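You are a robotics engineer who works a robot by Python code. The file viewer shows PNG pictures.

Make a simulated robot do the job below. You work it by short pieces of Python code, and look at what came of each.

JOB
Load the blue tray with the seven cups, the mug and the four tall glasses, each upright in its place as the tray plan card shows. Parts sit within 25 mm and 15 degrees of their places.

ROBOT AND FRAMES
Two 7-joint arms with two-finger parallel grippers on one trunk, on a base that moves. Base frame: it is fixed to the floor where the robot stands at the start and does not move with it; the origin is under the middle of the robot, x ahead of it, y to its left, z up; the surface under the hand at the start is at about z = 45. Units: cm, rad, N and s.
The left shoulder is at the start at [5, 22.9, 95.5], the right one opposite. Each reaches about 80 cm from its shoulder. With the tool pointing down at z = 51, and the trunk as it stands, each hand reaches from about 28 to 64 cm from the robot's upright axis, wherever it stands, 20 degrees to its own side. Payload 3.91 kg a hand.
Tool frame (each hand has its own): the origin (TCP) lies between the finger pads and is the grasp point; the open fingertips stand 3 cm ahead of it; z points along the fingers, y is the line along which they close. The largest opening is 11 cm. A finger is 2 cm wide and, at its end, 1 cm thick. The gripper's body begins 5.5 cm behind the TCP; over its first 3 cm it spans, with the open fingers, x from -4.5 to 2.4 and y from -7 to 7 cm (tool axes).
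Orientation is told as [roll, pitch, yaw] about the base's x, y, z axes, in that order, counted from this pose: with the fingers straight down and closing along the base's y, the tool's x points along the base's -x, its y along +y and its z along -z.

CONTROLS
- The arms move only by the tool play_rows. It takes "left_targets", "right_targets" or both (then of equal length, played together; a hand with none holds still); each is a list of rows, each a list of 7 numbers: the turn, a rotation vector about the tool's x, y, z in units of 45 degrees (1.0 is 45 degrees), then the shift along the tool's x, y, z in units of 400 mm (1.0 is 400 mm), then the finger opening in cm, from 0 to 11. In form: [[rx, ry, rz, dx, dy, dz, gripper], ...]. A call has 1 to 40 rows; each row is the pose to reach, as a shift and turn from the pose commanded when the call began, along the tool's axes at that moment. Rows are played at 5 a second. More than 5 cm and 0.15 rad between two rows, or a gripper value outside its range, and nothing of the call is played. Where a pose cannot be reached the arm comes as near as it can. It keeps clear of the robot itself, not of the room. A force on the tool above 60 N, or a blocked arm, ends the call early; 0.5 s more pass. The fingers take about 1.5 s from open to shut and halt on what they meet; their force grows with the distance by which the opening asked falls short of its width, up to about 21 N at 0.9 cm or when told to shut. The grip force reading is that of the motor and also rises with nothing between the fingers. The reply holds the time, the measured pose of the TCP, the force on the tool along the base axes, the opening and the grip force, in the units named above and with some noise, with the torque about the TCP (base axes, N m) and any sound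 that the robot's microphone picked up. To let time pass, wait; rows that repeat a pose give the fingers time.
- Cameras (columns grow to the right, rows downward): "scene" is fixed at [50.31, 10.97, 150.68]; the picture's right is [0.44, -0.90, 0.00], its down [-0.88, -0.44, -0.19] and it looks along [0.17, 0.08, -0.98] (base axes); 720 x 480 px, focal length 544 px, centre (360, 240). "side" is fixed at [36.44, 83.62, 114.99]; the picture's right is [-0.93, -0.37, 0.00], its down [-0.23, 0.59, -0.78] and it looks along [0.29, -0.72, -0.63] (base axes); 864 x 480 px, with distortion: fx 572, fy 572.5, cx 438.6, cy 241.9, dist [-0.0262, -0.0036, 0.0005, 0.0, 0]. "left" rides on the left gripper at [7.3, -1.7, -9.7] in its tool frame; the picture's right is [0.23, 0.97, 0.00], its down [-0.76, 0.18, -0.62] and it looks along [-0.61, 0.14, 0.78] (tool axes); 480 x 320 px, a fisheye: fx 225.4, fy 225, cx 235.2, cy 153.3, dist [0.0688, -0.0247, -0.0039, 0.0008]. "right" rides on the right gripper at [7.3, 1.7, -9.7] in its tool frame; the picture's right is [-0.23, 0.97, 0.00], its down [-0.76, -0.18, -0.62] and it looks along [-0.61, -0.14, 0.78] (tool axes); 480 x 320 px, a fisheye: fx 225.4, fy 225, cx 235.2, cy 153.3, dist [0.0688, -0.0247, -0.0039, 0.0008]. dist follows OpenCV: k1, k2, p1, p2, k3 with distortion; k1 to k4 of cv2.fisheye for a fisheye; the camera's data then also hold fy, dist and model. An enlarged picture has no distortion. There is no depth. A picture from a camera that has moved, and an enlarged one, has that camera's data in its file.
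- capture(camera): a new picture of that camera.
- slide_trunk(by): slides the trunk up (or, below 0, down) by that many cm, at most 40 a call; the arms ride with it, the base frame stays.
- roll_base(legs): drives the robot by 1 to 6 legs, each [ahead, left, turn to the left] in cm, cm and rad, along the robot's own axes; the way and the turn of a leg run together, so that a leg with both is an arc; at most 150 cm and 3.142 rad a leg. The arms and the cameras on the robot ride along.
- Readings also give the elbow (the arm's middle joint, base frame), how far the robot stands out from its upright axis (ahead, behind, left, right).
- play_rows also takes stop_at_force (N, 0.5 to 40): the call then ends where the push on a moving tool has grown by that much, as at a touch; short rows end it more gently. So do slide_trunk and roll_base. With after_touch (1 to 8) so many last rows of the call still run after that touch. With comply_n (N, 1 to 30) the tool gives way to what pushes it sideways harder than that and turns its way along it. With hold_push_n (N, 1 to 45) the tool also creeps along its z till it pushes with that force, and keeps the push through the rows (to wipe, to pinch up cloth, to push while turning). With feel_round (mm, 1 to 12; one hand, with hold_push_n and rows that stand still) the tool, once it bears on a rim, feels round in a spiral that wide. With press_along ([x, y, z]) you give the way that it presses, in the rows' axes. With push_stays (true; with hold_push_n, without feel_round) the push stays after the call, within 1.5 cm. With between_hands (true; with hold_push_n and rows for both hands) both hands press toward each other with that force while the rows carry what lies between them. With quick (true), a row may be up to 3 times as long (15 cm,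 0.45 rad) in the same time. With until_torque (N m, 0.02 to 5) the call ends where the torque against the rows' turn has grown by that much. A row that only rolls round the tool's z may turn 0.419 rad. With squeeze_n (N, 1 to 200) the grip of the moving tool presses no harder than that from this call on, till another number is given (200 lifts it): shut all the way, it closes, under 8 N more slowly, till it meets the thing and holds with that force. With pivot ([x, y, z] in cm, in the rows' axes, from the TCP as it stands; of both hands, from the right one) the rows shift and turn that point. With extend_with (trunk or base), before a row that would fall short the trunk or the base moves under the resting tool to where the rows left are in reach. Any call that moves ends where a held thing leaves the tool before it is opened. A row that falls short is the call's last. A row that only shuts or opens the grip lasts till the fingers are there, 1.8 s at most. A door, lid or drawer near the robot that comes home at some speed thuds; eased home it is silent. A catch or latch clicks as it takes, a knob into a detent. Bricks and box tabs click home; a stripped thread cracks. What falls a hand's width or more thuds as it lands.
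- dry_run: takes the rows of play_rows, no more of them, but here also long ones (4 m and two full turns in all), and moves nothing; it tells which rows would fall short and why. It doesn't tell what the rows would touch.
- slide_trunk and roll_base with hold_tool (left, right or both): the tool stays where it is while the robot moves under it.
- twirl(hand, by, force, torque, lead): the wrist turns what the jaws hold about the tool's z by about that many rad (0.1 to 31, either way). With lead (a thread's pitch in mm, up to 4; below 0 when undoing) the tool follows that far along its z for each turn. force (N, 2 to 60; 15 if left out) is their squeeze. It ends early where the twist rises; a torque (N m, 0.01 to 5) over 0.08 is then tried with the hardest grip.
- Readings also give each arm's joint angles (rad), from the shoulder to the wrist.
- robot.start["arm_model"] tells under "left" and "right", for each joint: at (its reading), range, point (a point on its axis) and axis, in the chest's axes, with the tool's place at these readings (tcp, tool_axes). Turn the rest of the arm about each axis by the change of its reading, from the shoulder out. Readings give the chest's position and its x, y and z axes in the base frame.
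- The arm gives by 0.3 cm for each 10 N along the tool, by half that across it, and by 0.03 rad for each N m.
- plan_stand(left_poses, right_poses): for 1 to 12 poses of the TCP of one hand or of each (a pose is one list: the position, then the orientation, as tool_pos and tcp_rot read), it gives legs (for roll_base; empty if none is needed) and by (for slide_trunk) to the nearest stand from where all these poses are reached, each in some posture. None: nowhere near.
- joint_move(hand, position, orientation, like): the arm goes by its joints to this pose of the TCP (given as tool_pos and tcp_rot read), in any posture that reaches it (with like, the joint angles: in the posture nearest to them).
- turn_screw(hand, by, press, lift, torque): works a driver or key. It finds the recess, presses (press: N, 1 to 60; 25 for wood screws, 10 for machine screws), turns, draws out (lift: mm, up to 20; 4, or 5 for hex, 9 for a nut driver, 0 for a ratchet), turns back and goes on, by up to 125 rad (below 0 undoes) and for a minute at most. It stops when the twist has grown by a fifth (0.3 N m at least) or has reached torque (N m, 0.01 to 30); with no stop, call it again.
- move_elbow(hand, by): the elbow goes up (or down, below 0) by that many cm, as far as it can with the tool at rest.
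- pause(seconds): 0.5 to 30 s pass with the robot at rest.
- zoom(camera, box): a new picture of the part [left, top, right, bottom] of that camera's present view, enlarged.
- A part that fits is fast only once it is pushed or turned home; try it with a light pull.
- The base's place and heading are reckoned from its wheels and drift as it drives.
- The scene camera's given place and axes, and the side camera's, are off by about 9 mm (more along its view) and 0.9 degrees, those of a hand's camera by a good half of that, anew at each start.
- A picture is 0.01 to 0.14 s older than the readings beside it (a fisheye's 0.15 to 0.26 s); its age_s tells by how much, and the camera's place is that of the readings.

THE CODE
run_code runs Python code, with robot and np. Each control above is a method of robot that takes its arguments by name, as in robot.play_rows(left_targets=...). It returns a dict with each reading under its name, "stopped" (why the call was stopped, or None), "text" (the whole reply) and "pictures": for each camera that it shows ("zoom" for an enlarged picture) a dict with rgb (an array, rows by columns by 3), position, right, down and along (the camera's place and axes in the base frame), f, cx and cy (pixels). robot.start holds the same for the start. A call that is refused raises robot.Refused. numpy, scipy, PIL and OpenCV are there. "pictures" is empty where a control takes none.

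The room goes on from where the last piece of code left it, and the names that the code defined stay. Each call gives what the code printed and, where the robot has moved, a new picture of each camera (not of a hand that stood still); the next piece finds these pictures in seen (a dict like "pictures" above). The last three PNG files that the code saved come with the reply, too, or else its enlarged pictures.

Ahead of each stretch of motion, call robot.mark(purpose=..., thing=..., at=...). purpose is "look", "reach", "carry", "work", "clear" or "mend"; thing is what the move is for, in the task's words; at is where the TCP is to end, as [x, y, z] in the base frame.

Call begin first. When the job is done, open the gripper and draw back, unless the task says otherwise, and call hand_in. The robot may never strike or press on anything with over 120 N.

Request:
begin()

```text
The code runs in /workdir/runs/start0.
t: 0.0
left_tool_pos: [50.38, 19.26, 75.18]
left_tcp_rot: [0.001, 0.0, 0.0]
left_ft_force: [0.9, -0.6, 0.2]
left_wrist_torque: [0.02, 0.0, 0.04]
left_opening: 11.0
left_gripper_force: 0.1
left_joint angles: [1.026, 0.524, -0.794, 1.593, 1.065, -2.011, 0.768]
left_elbow: [29.16, 37.54, 82.27]
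right_tool_pos: [52.39, -21.11, 75.37]
right_tcp_rot: [0.001, 0.001, 0.0]
right_ft_force: [1.1, -0.2, -0.4]
right_wrist_torque: [-0.02, 0.03, 0.02]
right_opening: 11.01
right_gripper_force: 0.1
right_joint angles: [1.066, 0.536, -0.812, 1.494, 1.065, -1.972, 0.686]
right_elbow: [29.6, -37.62, 83.56]
trunk travel left (down, up): [-17.5, 32.8]
robot x, y, heading: [0.11, -0.02, 0.001]
stands out: [57.2, 29.5, 44.6, 45.0]
chest position: [0.05, -0.04, 95.42]
chest axes: [[1.0, 0.0, 0.0], [0.0, 1.0, 0.0], [0.0, 0.0, 1.0]]
at 0 s; pictures: scene, right, left, side
```

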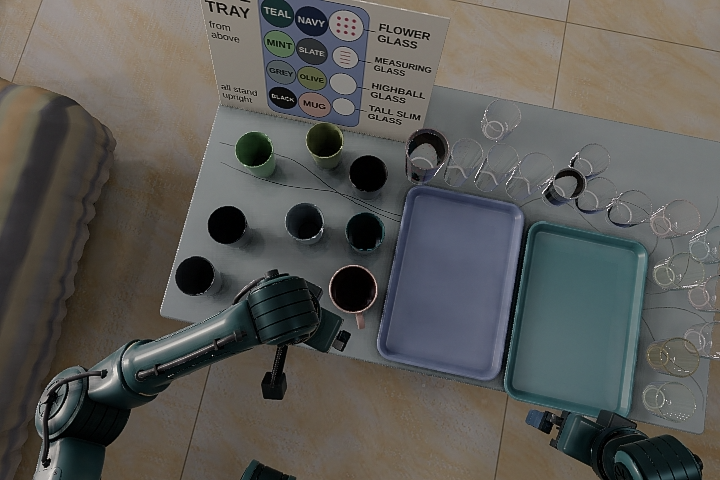

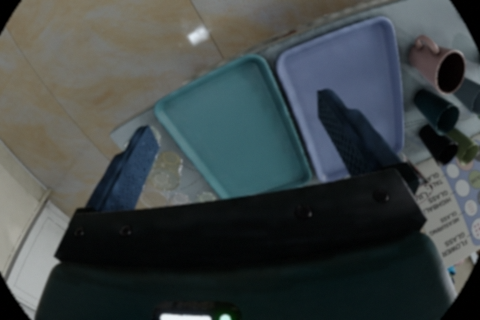

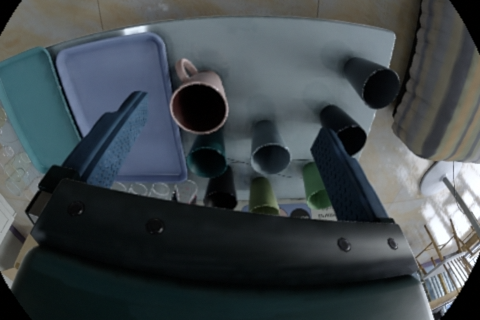

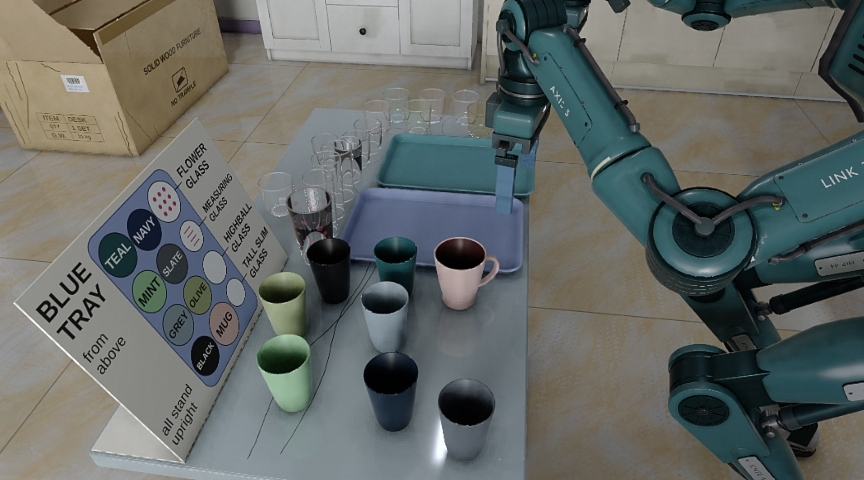

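```python
import cv2
from PIL import Image
print(robot.start.keys())
for k,v in robot.start['pictures'].items():
    print(k,{a:(b if a!='rgb' else b.shape) for a,b in v.items()})
def zoom(cam,box,name):
    r=robot.zoom(camera=cam,box=box)
    p=r['pictures']['zoom']
    Image.fromarray(p['rgb']).save(name)
    print({a:(b if a!='rgb' else b.shape) for a,b in p.items()})
    return p
z1=zoom('scene',[200,0,460,150],'z1.png')
z2=zoom('side',[0,100,330,470],'z2.png')
z3=zoom('scene',[390,90,660,270],'z3.png')
```

```text
dict_keys(['stopped', 'text', 't', 'left_tool_pos', 'left_tcp_rot', 'left_ft_force', 'left_wrist_torque', 'left_opening', 'left_gripper_force', 'left_joint angles', 'left_elbow', 'right_tool_pos', 'right_tcp_rot', 'right_ft_force', 'right_wrist_torque', 'right_opening', 'right_gripper_force', 'right_joint angles', 'right_elbow', 'trunk travel left (down, up)', 'robot x, y, heading', 'stands out', 'chest position', 'chest axes', 'pictures', 'arm_model'])
scene {'position': array([ 50.31,  10.97, 150.68]), 'right': array([ 0.4449, -0.8956,  0.    ]), 'down': array([-0.8793, -0.4368, -0.1899]), 'along': array([ 0.1701,  0.0845, -0.9818]), 'f': 544.1, 'cx': 360.0, 'cy': 240.0, 'age_s': 0.024, 'rgb': (480, 720, 3)}
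right {'position': array([ 45.16, -19.46,  85.16]), 'right': array([0.2274, 0.9738, 0.    ]), 'down': array([ 0.762 , -0.178 ,  0.6226]), 'along': array([ 0.6063, -0.1416, -0.7826]), 'f': 225.4, 'cx': 235.2, 'cy': 153.3, 'fy': 225.0, 'dist': array([ 0.0688, -0.0247, -0.0039,  0.0008]), 'model': 'fisheye', 'age_s': 0.21, 'rgb': (320, 480, 3)}
left {'position': array([43.11, 17.4 , 84.94]), 'right': array([-0.2261,  0.9741, -0.0014]), 'down': array([0.7621, 0.1779, 0.6224]), 'along': array([ 0.6066,  0.1396, -0.7826]), 'f': 225.4, 'cx': 235.2, 'cy': 153.3, 'fy': 225.0, 'dist': array([ 0.0688, -0.0247, -0.0039,  0.0008]), 'model': 'fisheye', 'age_s': 0.192, 'rgb': (320, 480, 3)}
side {'position': array([ 36.44,  83.62, 114.99]), 'right': array([-0.9296, -0.3686,  0.    ]), 'down': array([-0.2327,  0.5869, -0.7755]), 'along': array([ 0.2859, -0.7209, -0.6313]), 'f': 572.0, 'cx': 438.6, 'cy': 241.9, 'fy': 572.5, 'dist': array([-0.0262, -0.0036,  0.0005,  0.    ,  0.    ]), 'model': 'radial', 'age_s': 0.028, 'rgb': (480, 864, 3)}
{'position': array([ 50.31,  10.97, 150.68]), 'right': array([ 0.4449, -0.8956,  0.    ]), 'down': array([-0.8793, -0.4368, -0.1899]), 'along': array([ 0.1701,  0.0845, -0.9818]), 'f': 1506.8, 'cx': 443.1, 'cy': 664.6, 'age_s': 0.024, 'rgb': (480, 720, 3)}
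{'position': array([ 36.44,  83.62, 114.99]), 'right': array([-0.9296, -0.3686,  0.    ]), 'down': array([-0.2327,  0.5869, -0.7755]), 'along': array([ 0.2859, -0.7209, -0.6313]), 'f': 727.0, 'cx': 572.1, 'cy': 184.0, 'age_s': 0.028, 'rgb': (480, 864, 3)}
{'position': array([ 50.31,  10.97, 150.68]), 'right': array([ 0.4449, -0.8956,  0.    ]), 'down': array([-0.8793, -0.4368, -0.1899]), 'along': array([ 0.1701,  0.0845, -0.9818]), 'f': 1451.0, 'cx': -80.0, 'cy': 400.0, 'age_s': 0.024, 'rgb': (480, 720, 3)}
at 0 s; pictures: z1.png, z2.png, z3.png
```

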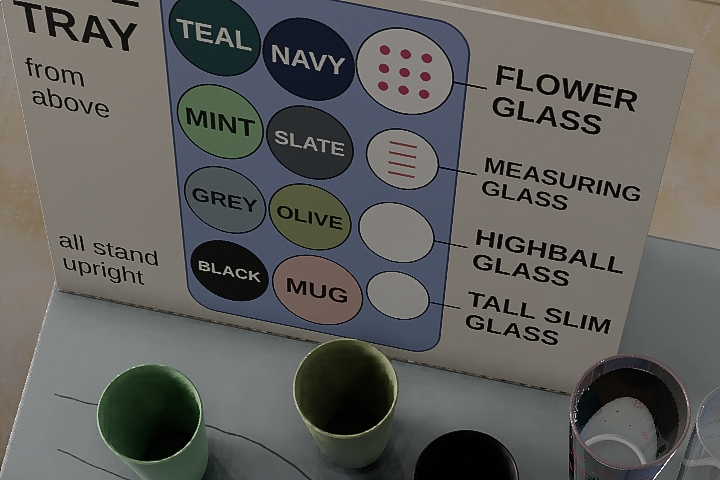

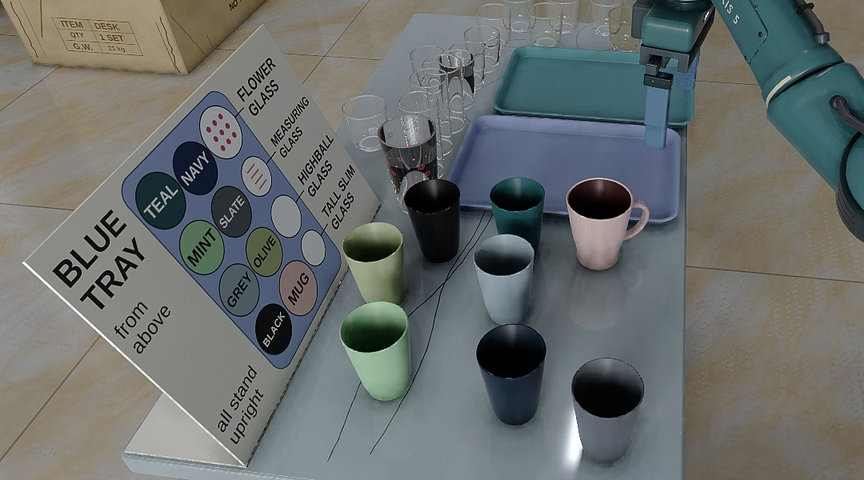

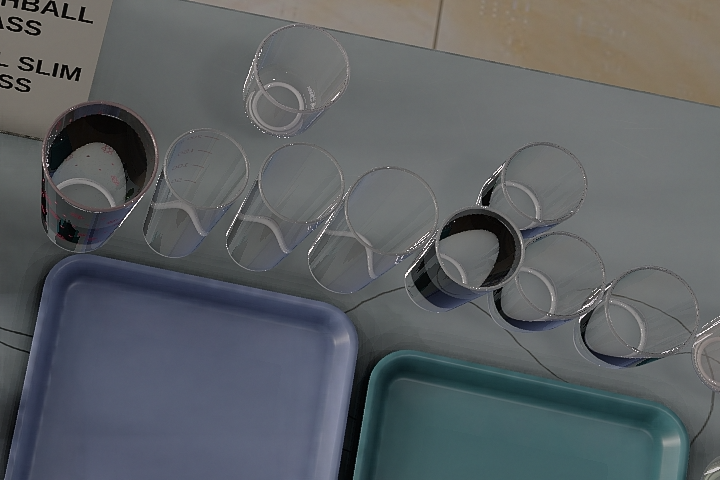

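```python
z4=zoom('scene',[395,110,545,210],'z4.png')
z5=zoom('side',[250,110,430,270],'z5.png')
z6=zoom('scene',[480,125,630,225],'z6.png')
```

```text
{'position': array([ 50.31,  10.97, 150.68]), 'right': array([ 0.4449, -0.8956,  0.    ]), 'down': array([-0.8793, -0.4368, -0.1899]), 'along': array([ 0.1701,  0.0845, -0.9818]), 'f': 2611.8, 'cx': -168.0, 'cy': 624.0, 'age_s': 0.024, 'rgb': (480, 720, 3)}
{'position': array([ 36.44,  83.62, 114.99]), 'right': array([-0.9296, -0.3686,  0.    ]), 'down': array([-0.2327,  0.5869, -0.7755]), 'along': array([ 0.2859, -0.7209, -0.6313]), 'f': 1709.8, 'cx': 728.0, 'cy': 395.9, 'age_s': 0.028, 'rgb': (480, 864, 3)}
{'position': array([ 50.31,  10.97, 150.68]), 'right': array([ 0.4449, -0.8956,  0.    ]), 'down': array([-0.8793, -0.4368, -0.1899]), 'along': array([ 0.1701,  0.0845, -0.9818]), 'f': 2611.8, 'cx': -576.0, 'cy': 552.0, 'age_s': 0.024, 'rgb': (480, 720, 3)}
at 0 s; pictures: z4.png, z5.png, z6.png
```

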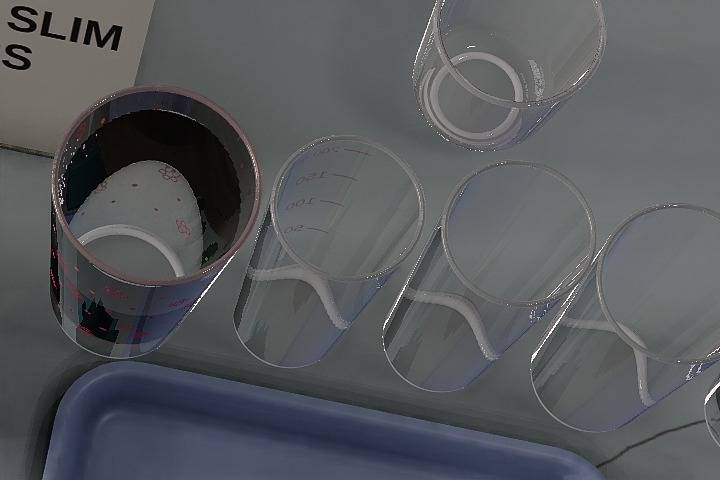

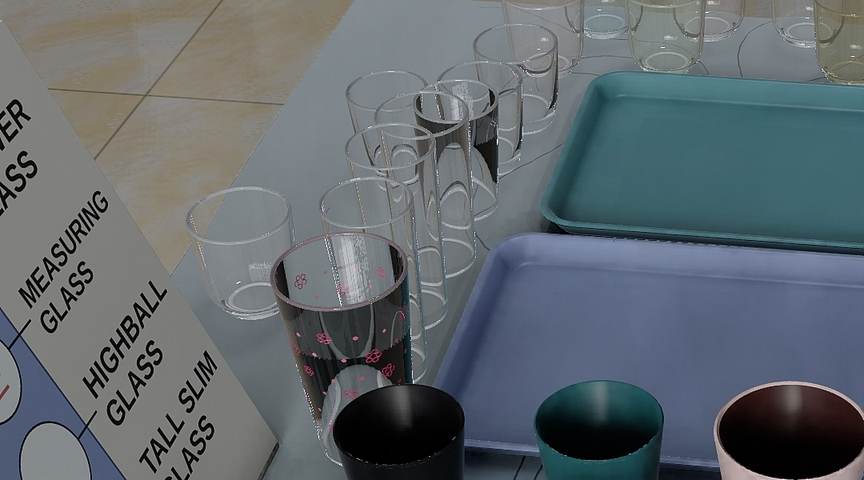

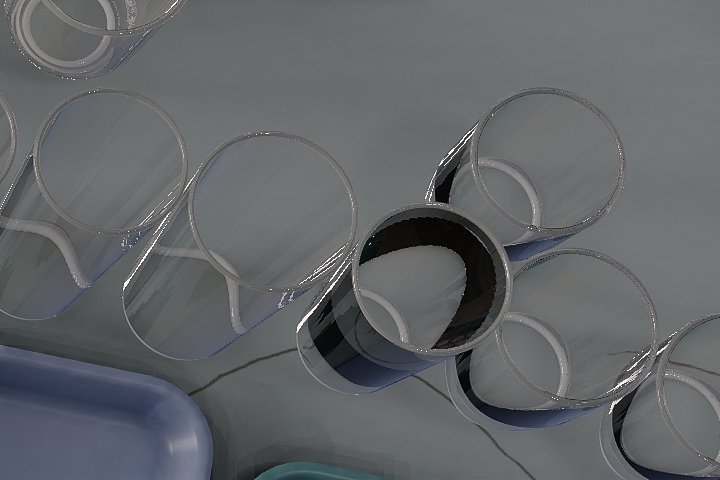

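```python
z7=zoom('scene',[330,175,630,400],'z7.png')
z8=zoom('scene',[165,110,405,300],'z8.png')
z9=zoom('side',[230,200,540,470],'z9.png')
```

```text
{'position': array([ 50.31,  10.97, 150.68]), 'right': array([ 0.4449, -0.8956,  0.    ]), 'down': array([-0.8793, -0.4368, -0.1899]), 'along': array([ 0.1701,  0.0845, -0.9818]), 'f': 1160.8, 'cx': 104.0, 'cy': 138.7, 'age_s': 0.024, 'rgb': (480, 720, 3)}
{'position': array([ 50.31,  10.97, 150.68]), 'right': array([ 0.4449, -0.8956,  0.    ]), 'down': array([-0.8793, -0.4368, -0.1899]), 'along': array([ 0.1701,  0.0845, -0.9818]), 'f': 1374.6, 'cx': 549.5, 'cy': 328.4, 'age_s': 0.024, 'rgb': (480, 720, 3)}
{'position': array([ 36.44,  83.62, 114.99]), 'right': array([-0.9296, -0.3686,  0.    ]), 'down': array([-0.2327,  0.5869, -0.7755]), 'along': array([ 0.2859, -0.7209, -0.6313]), 'f': 1010.5, 'cx': 527.6, 'cy': 74.3, 'age_s': 0.028, 'rgb': (480, 864, 3)}
at 0 s; pictures: z7.png, z8.png, z9.png
```

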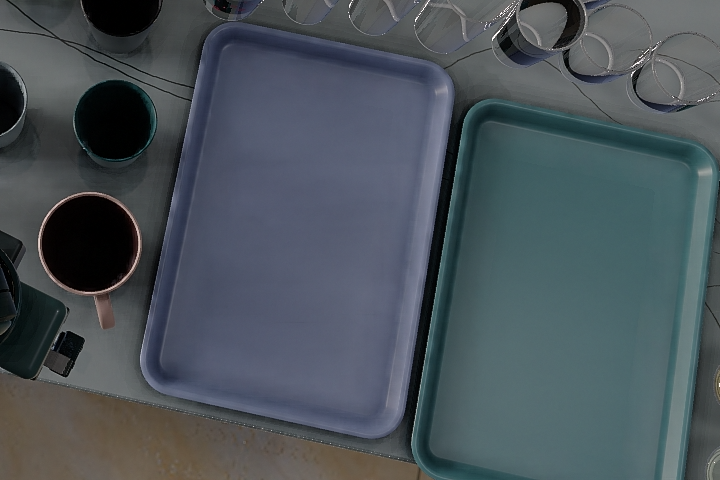

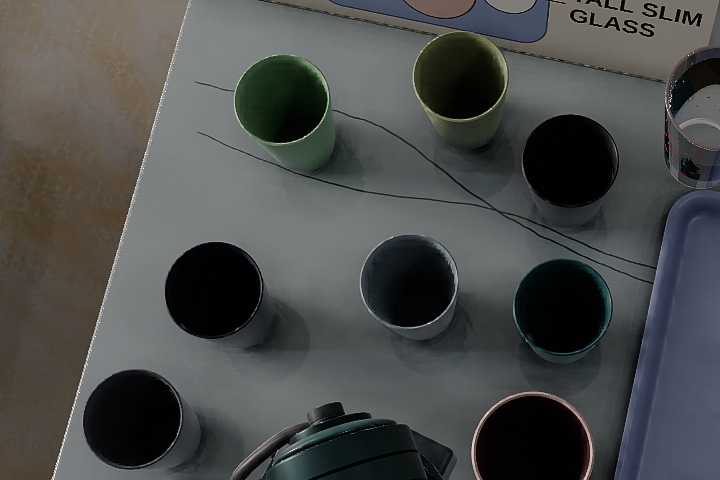

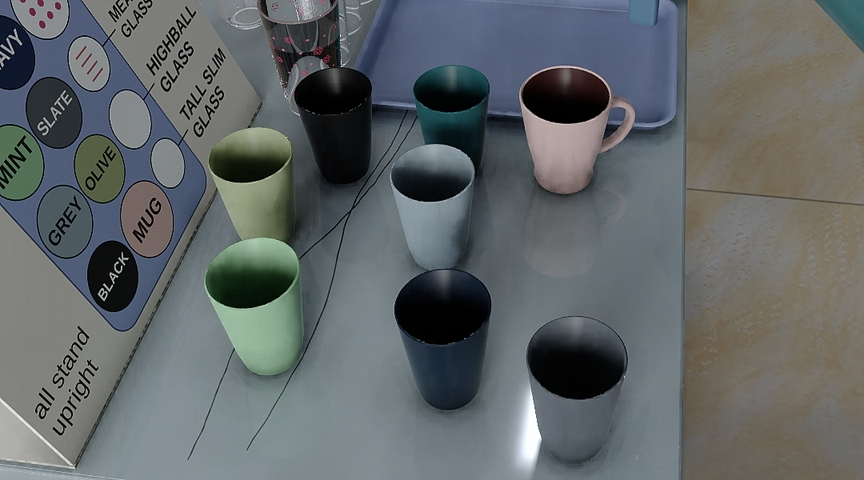

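```python
from scipy.spatial.transform import Rotation as R
from scipy.optimize import least_squares
P0=robot.start['pictures']
def camR(p): return np.array([p['right'],p['down'],p['along']],float)
def proj(p,X):
    X=np.atleast_2d(np.array(X,float))
    c=(X-np.array(p['position']))@camR(p).T
    x=c[:,0]/c[:,2]; y=c[:,1]/c[:,2]
    m=p.get('model'); fy=p.get('fy',p['f'])
    if m=='fisheye':
        r=np.hypot(c[:,0],c[:,1]); th=np.arctan2(r,c[:,2]); k=p['dist']
        td=th*(1+k[0]*th**2+k[1]*th**4+k[2]*th**6+k[3]*th**8)
        x=td*c[:,0]/np.maximum(r,1e-9); y=td*c[:,1]/np.maximum(r,1e-9)
    elif m=='radial':
        k1,k2,p1,p2,k3=p['dist']; r2=x*x+y*y; s=1+k1*r2+k2*r2**2+k3*r2**3
        x,y=x*s+2*p1*x*y+p2*(r2+2*x*x), y*s+p1*(r2+2*y*y)+2*p2*x*y
    return np.stack([p['f']*x+p['cx'],fy*y+p['cy']],1)
def ray(p,uv):
    uv=np.atleast_2d(np.array(uv,float)); fy=p.get('fy',p['f'])
    x=(uv[:,0]-p['cx'])/p['f']; y=(uv[:,1]-p['cy'])/fy
    m=p.get('model')
    if m=='fisheye':
        td=np.hypot(x,y); th=td.copy(); k=p['dist']
        for i in range(20):
            th=td/(1+k[0]*th**2+k[1]*th**4+k[2]*th**6+k[3]*th**8)
        d=np.stack([np.sin(th)*x/np.maximum(td,1e-9),np.sin(th)*y/np.maximum(td,1e-9),np.cos(th)],1)
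    else:
        if m=='radial':
            k1,k2,p1,p2,k3=p['dist']; x0,y0=x.copy(),y.copy()
            for i in range(20):
                r2=x*x+y*y; s=1+k1*r2+k2*r2**2+k3*r2**3
                x,y=(x0-2*p1*x*y-p2*(r2+2*x*x))/s,(y0-p1*(r2+2*y*y)-2*p2*x*y)/s
        d=np.stack([x,y,np.ones_like(x)],1)
    d=d@camR(p); return d/np.linalg.norm(d,axis=1)[:,None]
def onz(p,uv,z):
    d=ray(p,uv); o=np.array(p['position']); return o+d*((z-o[2])/d[:,2])[:,None]
def tri(obs):
    A=np.zeros((3,3)); b=np.zeros(3)
    for p,uv in obs:
        d=ray(p,uv)[0]; M=np.eye(3)-np.outer(d,d); A+=M; b+=M@np.array(p['position'])
    X=np.linalg.solve(A,b)
    e=[np.linalg.norm(np.cross(X-p['position'],ray(p,uv)[0])) for p,uv in obs]
    return X,np.round(e,2)
np.set_printoptions(precision=2,suppress=True)
rim={'mint':((283,98),(253,272)),'olive':((461,76),(250,155)),'black':((571,160),(333,92)),'teal':((563,308),(452,90)),'grey':((409,283),(433,173)),'navy':((214,290),(443,306)),'slate':((133,419),(577,357))}
for k,(a,b) in rim.items(): print(k,tri([(z8,a),(z9,b)]))
print('mug',tri([(z7,(90,243)),(z9,(565,95))]))
print('flower',tri([(z4,(156,185)),(z5,(340,272))]))
print('meas',tri([(z4,(348,208)),(z5,(366,205))]))
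print('g3',tri([(z4,(519,233)),(z5,(390,146))]))
print('g4',tri([(z6,(273,211)),(z5,(422,113))]))
print('g5',tri([(z6,(433,280)),(z5,(457,100))]))
print('crack ends',tri([(z8,(196,82)),(z9,(188,459))]),tri([(z8,(199,132)),(z9,(248,449))]))
print(onz(z7,[(207,20),(459,67),(400,443),(136,390)],47))
print(robot.start['arm_model'])
```

```text
mint (array([74.02, 44.61, 54.69]), array([0.36, 0.36]))
olive (array([81.46, 33.72, 54.62]), array([0.44, 0.44]))
black (array([79.28, 23.56, 54.45]), array([0.38, 0.38]))
teal (array([69.14, 19.17, 54.42]), array([0.4, 0.4]))
grey (array([65.87, 29.87, 54.63]), array([0.45, 0.45]))
navy (array([59.17, 42.12, 54.63]), array([0.41, 0.41]))
slate (array([48.52, 42.66, 54.64]), array([0.41, 0.41]))
mug (array([58.94, 16.45, 54.87]), array([0.42, 0.42]))
flower (array([87.31, 15.71, 57.51]), array([0.4, 0.4]))
meas (array([89.69,  8.86, 57.47]), array([0.39, 0.39]))
g3 (array([91.49,  2.76, 57.87]), array([0.41, 0.41]))
g4 (array([92.94, -3.62, 56.6 ]), array([0.39, 0.39]))
g5 (array([ 94.48, -10.73,  53.56]), array([0.39, 0.39]))
crack ends (array([74.62, 55.17, 44.68]), array([0.47, 0.47])) (array([70.95, 52.83, 44.68]), array([0.42, 0.42]))
[[ 82.58  16.32  47.  ]
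 [ 88.84  -6.39  47.  ]
 [ 55.64 -15.    47.  ]
 [ 49.5    7.45  47.  ]]
{'left': {'at': [1.02625, 0.5236, -0.79412, 1.59401, 1.06465, -2.0101, 0.76864], 'range': [[-1.15192, 2.96706], [-0.40143, 2.56563], [-2.56563, 2.56563], [0.03491, 2.51327], [-2.86234, 2.86234], [-2.00713, 2.00713], [-3.00197, 3.00197]], 'point': [[5.0, 16.46, 0.0], [5.0, 22.9, 0.0], [11.89, 27.55, -4.17], [29.3, 37.16, -13.08], [37.06, 32.1, -9.88], [50.33, 19.26, -1.21], [50.33, 19.26, -6.71]], 'axis': [[0.0, -1.0, 0.0], [0.5181, 0.0, 0.8553], [-0.7407, -0.5, 0.4487], [-0.0698, -0.607, -0.7916], [-0.6508, 0.6292, -0.425], [-0.6951, -0.7189, 0.0001], [0.0002, -0.0001, 1.0]], 'slides': [False, False, False, False, False, False, False], 'tcp': [50.33, 19.26, -20.21], 'tool_axes': [[-1.0, 0.0, 0.0002], [0.0, 1.0, 0.0001], [-0.0002, 0.0001, -1.0]]}, 'right': {'at': [1.06692, 0.53564, -0.81228, 1.49418, 1.06448, -1.97222, 0.68574], 'range': [[-1.15192, 2.96706], [-0.40143, 2.56563], [-2.56563, 2.56563], [0.03491, 2.51327], [-2.86234, 2.86234], [-2.00713, 2.00713], [-3.00197, 3.00197]], 'point': [[5.0, -16.46, 0.0], [5.0, -22.9, 0.0], [12.0, -27.65, -3.86], [29.66, -37.48, -12.02], [37.9, -32.99, -9.17], [52.43, -21.09, -1.2], [52.43, -21.09, -6.7]], 'axis': [[0.0, -1.0, 0.0], [-0.4828, 0.0, -0.8757], [0.753, -0.5104, -0.4152], [0.043, -0.5915, 0.8052], [0.7123, 0.5833, 0.3905], [0.6335, -0.7737, 0.0002], [-0.0001, -0.0003, -1.0]], 'slides': [False, False, False, False, False, False, False], 'tcp': [52.42, -21.1, -20.2], 'tool_axes': [[-1.0, -0.0003, 0.0001], [-0.0003, 1.0, -0.0003], [-0.0001, -0.0003, -1.0]]}}
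at 0 s; pictures: none, as the robot has not moved
```

```python
za=zoom('side',[520,250,864,480],'za.png')
zb=zoom('side',[430,90,600,230],'zb.png')
zc=zoom('scene',[130,280,430,480],'zc.png')
def T(x,y,z=56,yaw=0.26,pitch=0): return [x,y,z,0,pitch,yaw]
print(robot.plan_stand(left_poses=[T(48.5,42.7),T(81.5,33.7),T(74,44.6),T(80,11),T(55,4)],right_poses=[T(87.3,15.7,60),T(93,-3.6,60),T(58,-10,60)])['text'])
print(robot.plan_stand(left_poses=[T(48.5,42.7),T(81.5,33.7),T(74,44.6),T(80,11),T(55,4)])['text'])
print(robot.plan_stand(right_poses=[T(87.3,15.7,60),T(93,-3.6,60),T(58,-10,60)])['text'])
```

```text
{'position': array([ 36.44,  83.62, 114.99]), 'right': array([-0.93, -0.37,  0.  ]), 'down': array([-0.23,  0.59, -0.78]), 'along': array([ 0.29, -0.72, -0.63]), 'f': 1169.0, 'cx': -56.3, 'cy': -16.7, 'age_s': 0.028, 'rgb': (480, 864, 3)}
{'position': array([ 36.44,  83.62, 114.99]), 'right': array([-0.93, -0.37,  0.  ]), 'down': array([-0.23,  0.59, -0.78]), 'along': array([ 0.29, -0.72, -0.63]), 'f': 1953.2, 'cx': 169.8, 'cy': 520.6, 'age_s': 0.028, 'rgb': (480, 864, 3)}
{'position': array([ 50.31,  10.97, 150.68]), 'right': array([ 0.44, -0.9 ,  0.  ]), 'down': array([-0.88, -0.44, -0.19]), 'along': array([ 0.17,  0.08, -0.98]), 'f': 1305.9, 'cx': 552.0, 'cy': -96.0, 'age_s': 0.024, 'rgb': (480, 720, 3)}
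legs: None
by: None
legs: [[15.0, 7.5, 0.0], [0.0, 0.0, -1.047]]
by: -10.0
legs: [[15.0, 7.5, 0.0], [0.0, 0.0, 1.047]]
by: -10.0
at 0 s; pictures: scene, side, za.png, zb.png, zc.png
```

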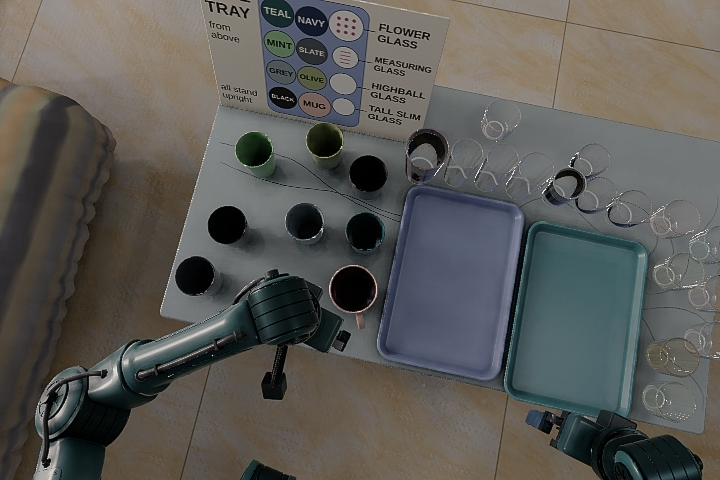

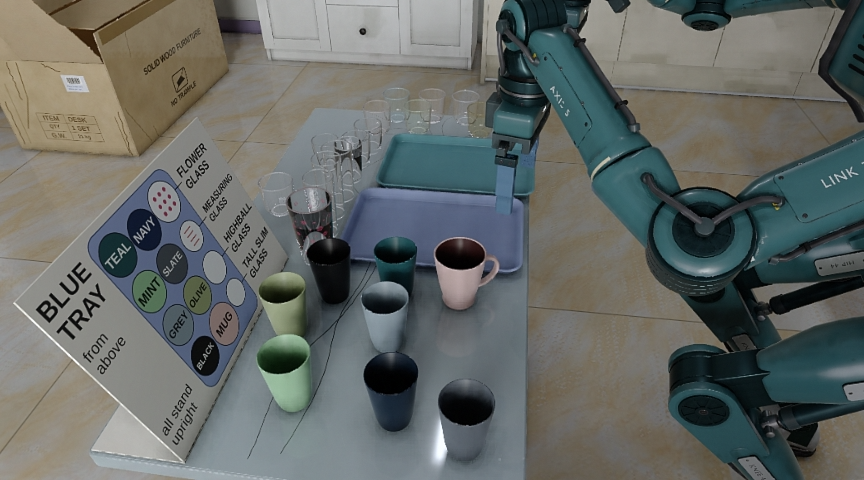

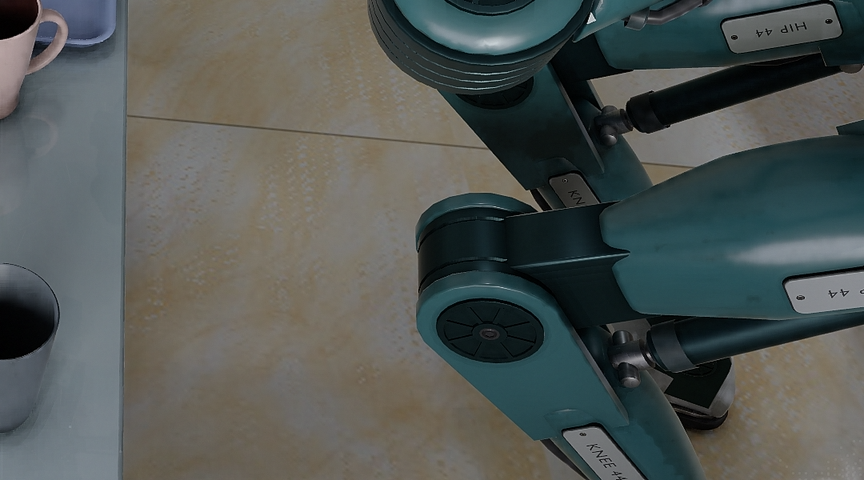

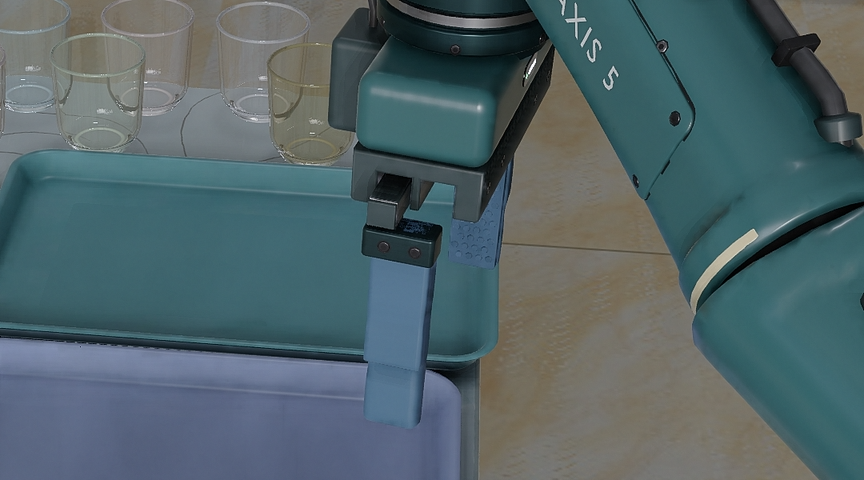

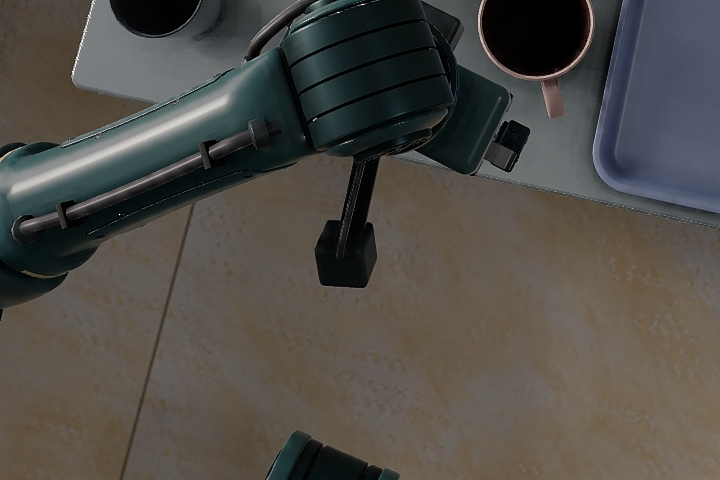

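```python
print('knee',tri([(zc,(303,432)),(za,(420,310))]),tri([(zc,(392,470)),(za,(420,225))]))
print('knee axis',[onz(za,(489,333),z) for z in (25,30,35,40,45)])
print('table near edge',onz(zc,[(72,85),(400,157),(719,229)],44.7),onz(za,[(127,5),(122,475)],44.7))
print(onz(P0['scene'],[(160,314),(700,433),(218,110),(719,137),(436,87)],44.7))
print(robot.plan_stand(left_poses=[T(48.5,42.7),T(81.5,33.7),T(74,44.6),T(80,11),T(55,4)]))
for k in ['left']:
  for pts in ([T(87.3,15.7,60),T(93,-3.6,60),T(58,-10,60)],[T(93,-3.6,60)],[T(80,11)],[T(81.5,33.7)],[T(70,22)],[T(75,22)]):
    print(pts,robot.plan_stand(left_poses=pts)['text'].replace('\n',' '),'|',robot.plan_stand(right_poses=pts)['text'].replace('\n',' '))
```

```text
knee (array([21.83, 19.36, 38.01]), array([0.28, 0.28])) (array([22.66, 11.5 , 38.92]), array([0.23, 0.23]))
knee axis [array([[13.78,  8.85, 25.  ]]), array([[15.04, 13.01, 30.  ]]), array([[16.3 , 17.16, 35.  ]]), array([[17.56, 21.31, 40.  ]]), array([[18.82, 25.47, 45.  ]])]
table near edge [[38.19 48.1  44.7 ]
 [44.9  21.8  44.7 ]
 [51.15 -3.32 44.7 ]] [[51.23  0.04 44.7 ]
 [39.83 44.69 44.7 ]]
[[ 38.42  48.23  44.7 ]
 [ 64.07 -52.68  44.7 ]
 [ 80.2   58.8   44.7 ]
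 [120.91 -36.51  44.7 ]
 [105.05  20.36  44.7 ]]
{'stopped': None, 'text': 'legs: [[15.0, 7.5, 0.0], [0.0, 0.0, -1.047]]\nby: -10.0', 'legs': [[15.0, 7.5, 0.0], [0.0, 0.0, -1.047]], 'by': -10.0, 'pictures': {}}
[[87.3, 15.7, 60, 0, 0, 0.26], [93, -3.6, 60, 0, 0, 0.26], [58, -10, 60, 0, 0, 0.26]] legs: [[15.0, 0.0, 0.0], [0.0, 0.0, -1.047]] by: -10.0 | legs: [[15.0, 7.5, 0.0], [0.0, 0.0, 1.047]] by: -10.0
[[93, -3.6, 60, 0, 0, 0.26]] legs: [[22.5, -22.5, 0.0], [0.0, 0.0, -1.047]] by: -10.0 | legs: [[22.5, -22.5, 0.0], [0.0, 0.0, 1.571]] by: -10.0
[[80, 11, 56, 0, 0, 0.26]] legs: [[22.5, -22.5, 0.0], [0.0, 0.0, -0.262]] by: -10.0 | legs: [[15.0, 7.5, 0.0], [0.0, 0.0, 1.047]] by: 0.0
[[81.5, 33.7, 56, 0, 0, 0.26]] legs: [[15.0, 7.5, 0.0], [0.0, 0.0, -1.047]] by: -10.0 | legs: [[15.0, 7.5, 0.0], [0.0, 0.0, 1.571]] by: -10.0
[[70, 22, 56, 0, 0, 0.26]] legs: [[15.0, 0.0, 0.0], [0.0, 0.0, -0.262]] by: 0.0 | legs: [[7.5, 30.0, 0.0], [0.0, 0.0, 0.524]] by: -10.0
[[75, 22, 56, 0, 0, 0.26]] legs: [[15.0, 0.0, 0.0], [0.0, 0.0, -0.524]] by: 0.0 | legs: [[15.0, 7.5, 0.0], [0.0, 0.0, 1.047]] by: 0.0
at 0 s; pictures: scene, side
```

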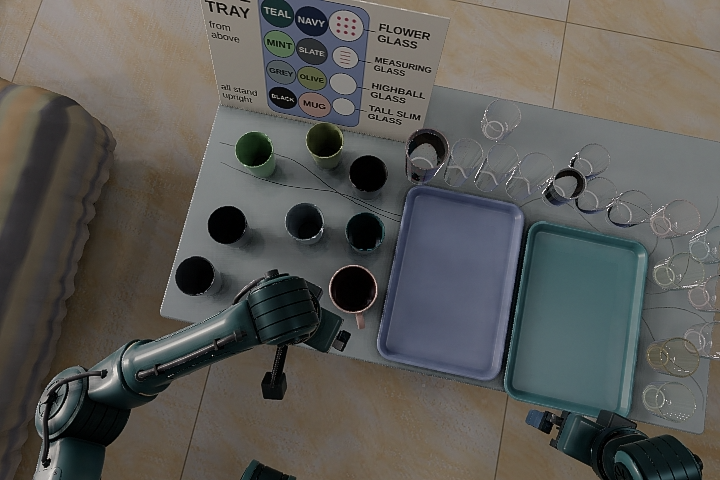

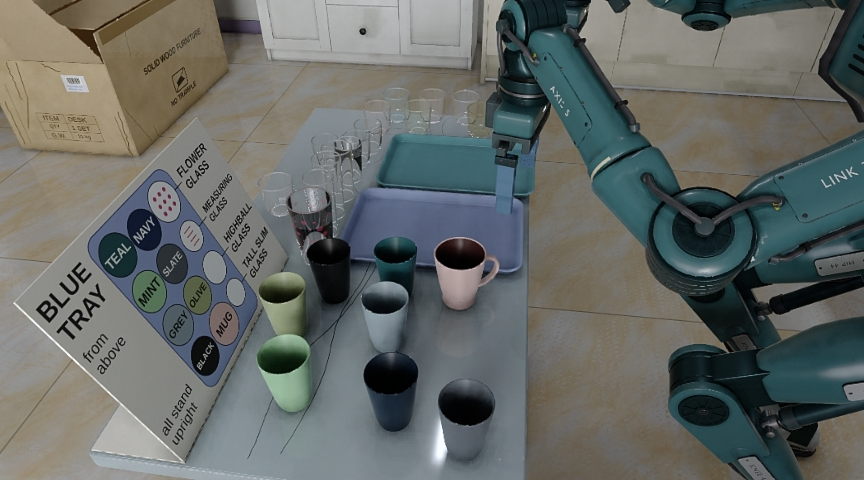

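```python
import datetime, pickle
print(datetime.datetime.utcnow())
def mosaic(cam,box,s=4):
    W,H=(720,480) if cam=='scene' else (864,480)
    tw,th=W/s,H/s
    l,t,r,b=box
    ims=[]
    y=t
    while y<b:
        x=l
        while x<r:
            xx=min(x,W-tw); yy=min(y,H-th)
            ims.append(robot.zoom(camera=cam,box=[int(xx),int(yy),int(xx+tw),int(yy+th)])['pictures']['zoom'])
            x+=tw-8
        y+=th-8
    p0=P0[cam]
    f=p0['f']*s; cx=(p0['cx']-l)*s; cy=(p0['cy']-t)*s
    w,h=int((r-l)*s),int((b-t)*s)
    out=np.zeros((h,w,3),np.uint8)
    for p in ims:
        k=f/p['f']
        M=np.array([[k,0,cx-k*p['cx']],[0,k,cy-k*p['cy']]])
        wi=cv2.warpAffine(p['rgb'],M,(w,h),flags=cv2.INTER_CUBIC)
        m=np.zeros(p['rgb'].shape[:2],np.uint8); m[3:-3,3:-3]=255
        m=cv2.warpAffine(m,M,(w,h),flags=cv2.INTER_NEAREST)>0
        out[m]=wi[m]
    return dict(position=np.array(p0['position']),right=np.array(p0['right']),down=np.array(p0['down']),along=np.array(p0['along']),f=f,cx=cx,cy=cy,rgb=out,cam=cam)
S0=mosaic('scene',[140,0,720,450]); D0=mosaic('side',[0,70,560,480])
pickle.dump((S0,D0),open('m0.pkl','wb'))
def save(im,name,g=1.0):
    if g!=1: im=(255*(im/255.)**g).astype(np.uint8)
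    Image.fromarray(im).save(name)
def sample(p,X,shape):
    uv=proj(p,X.reshape(-1,3)).reshape(shape+(2,)).astype(np.float32)
    return cv2.remap(p['rgb'],uv[...,0],uv[...,1],cv2.INTER_LINEAR)
ang=np.radians(14.2); U=np.array([np.cos(ang),np.sin(ang),0]); V=np.array([-np.sin(ang),np.cos(ang),0]); Z=np.array([0,0,1.])
def topview(p,z,u0,u1,v0,v1,k=20):
    uu,vv=np.meshgrid(np.arange(u1,u0,-1/k),np.arange(v1,v0,-1/k),indexing='ij')
    X=uu[...,None]*U+vv[...,None]*V+z*Z
    return sample(p,X,uu.shape)
save(topview(S0,45,46,88,-34,-2,22),'a.png',0.7)
save(S0['rgb'][0:620,200:1300],'b.png',0.7)
save(D0['rgb'][150:1600,0:1250][::1,::1],'c.png',0.8)
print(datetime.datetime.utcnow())
```

```text
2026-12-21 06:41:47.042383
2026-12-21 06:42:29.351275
at 0 s; pictures: a.png, b.png, c.png
```

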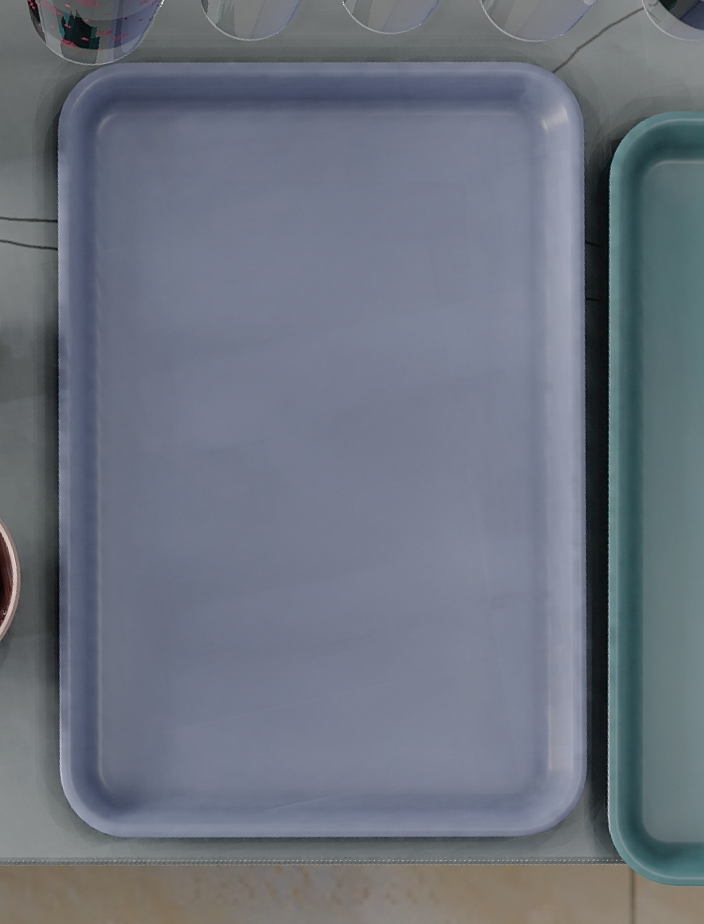

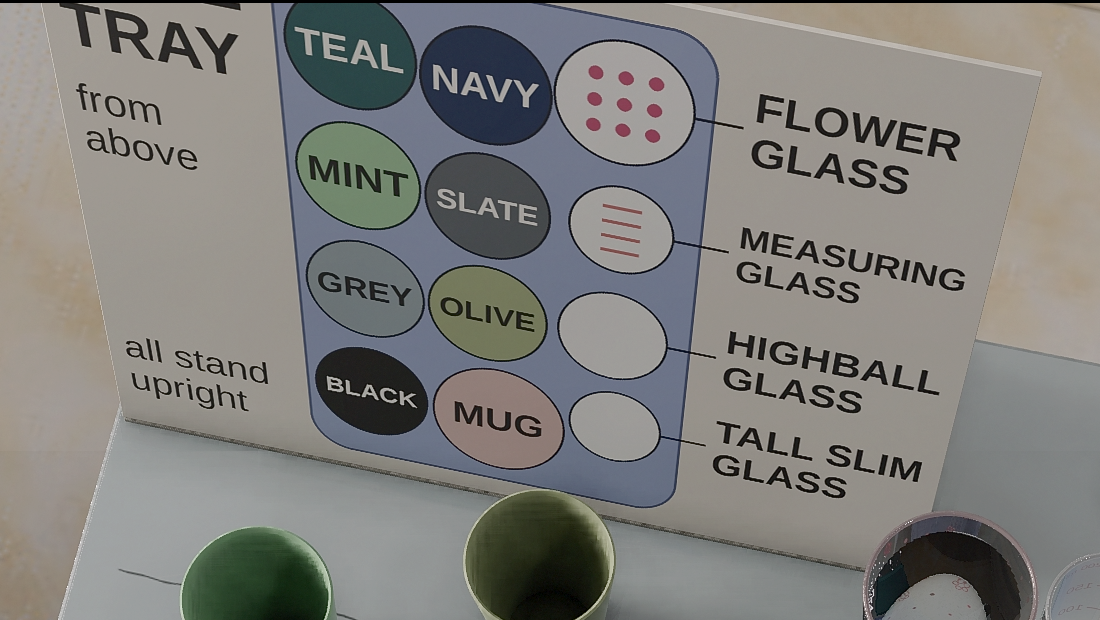

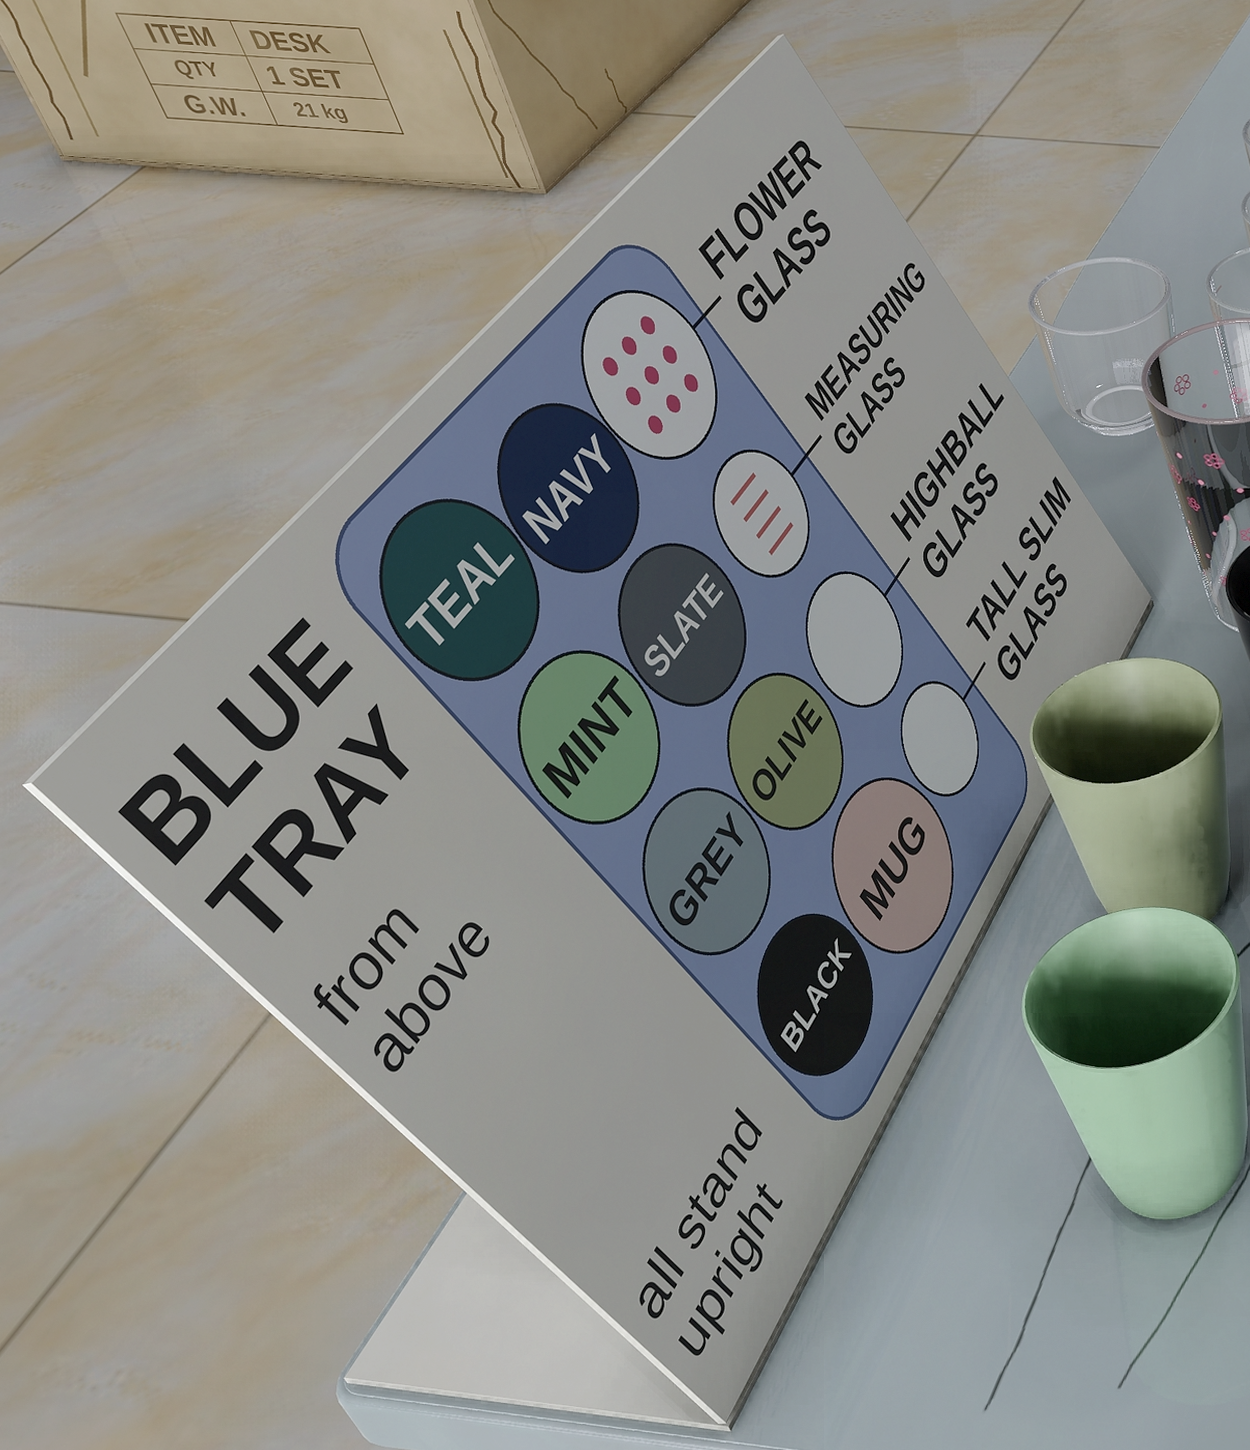

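```python
def b2(x,y): return (x+200,y)
def c2(x,y): return (x,y+150)
pairs=[(b2(596,73),c2(610,366)),(b2(656,84),c2(647,325)),(b2(593,124),c2(655,424)),(b2(652,136),c2(691,383)),(b2(1041,76),c2(783,37)),(b2(125,417),c2(727,1422)),(b2(705,445),c2(985,662)),(b2(743,128),c2(720,297))]
CP=[]
for a,b in pairs:
    X,e=tri([(S0,a),(D0,b)]); CP.append(X); print(X,e, X@U,X@V)
CP=np.array(CP); c0=CP.mean(0); n=np.linalg.svd(CP-c0)[2][2]; n*=np.sign(n[2]); print(n,n@U,n@V)
ex=np.cross(Z,n); ex/=np.linalg.norm(ex); ex*=np.sign(-ex@V); ey=np.cross(n,ex); print(ex,ey)
k=25
aa,bb=np.meshgrid(np.arange(14,-24,-1/k),np.arange(-25,10,1/k),indexing='ij')
X=c0+aa[...,None]*ey+bb[...,None]*ex
cardD=sample(D0,X,aa.shape); cardS=sample(S0,X,aa.shape)
save(cardD,'a.png',0.8); save(cardS,'b.png',0.8)
```

```text
[96.52 37.82 69.72] [0.42 0.42] 102.84491867805788 12.985820575634607
[97.15 35.36 69.73] [0.41 0.41] 102.85646086872946 10.452320939654403
[95.66 37.62 67.35] [0.41 0.41] 101.96775219825899 13.004618856170286
[96.29 35.15 67.32] [0.4 0.4] 101.96679351331984 10.452098693837142
[102.26  20.87  73.08] [0.37 0.37] 104.25839838082207 -4.8533742834686135
[81.93 58.87 45.16] [0.47 0.47] 93.86585742256437 36.97686138902288
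[91.47 30.03 51.14] [0.44 0.44] 96.0424218113264 6.677804190106217
[97.67 31.58 68.48] [0.41 0.41] 102.42860723487841 6.658832493060693
[-0.91 -0.23  0.34] -0.9391562071324838 -0.002996473343661824
[ 0.25 -0.97  0.  ] [0.33 0.09 0.94]
at 0 s; pictures: a.png, b.png
```

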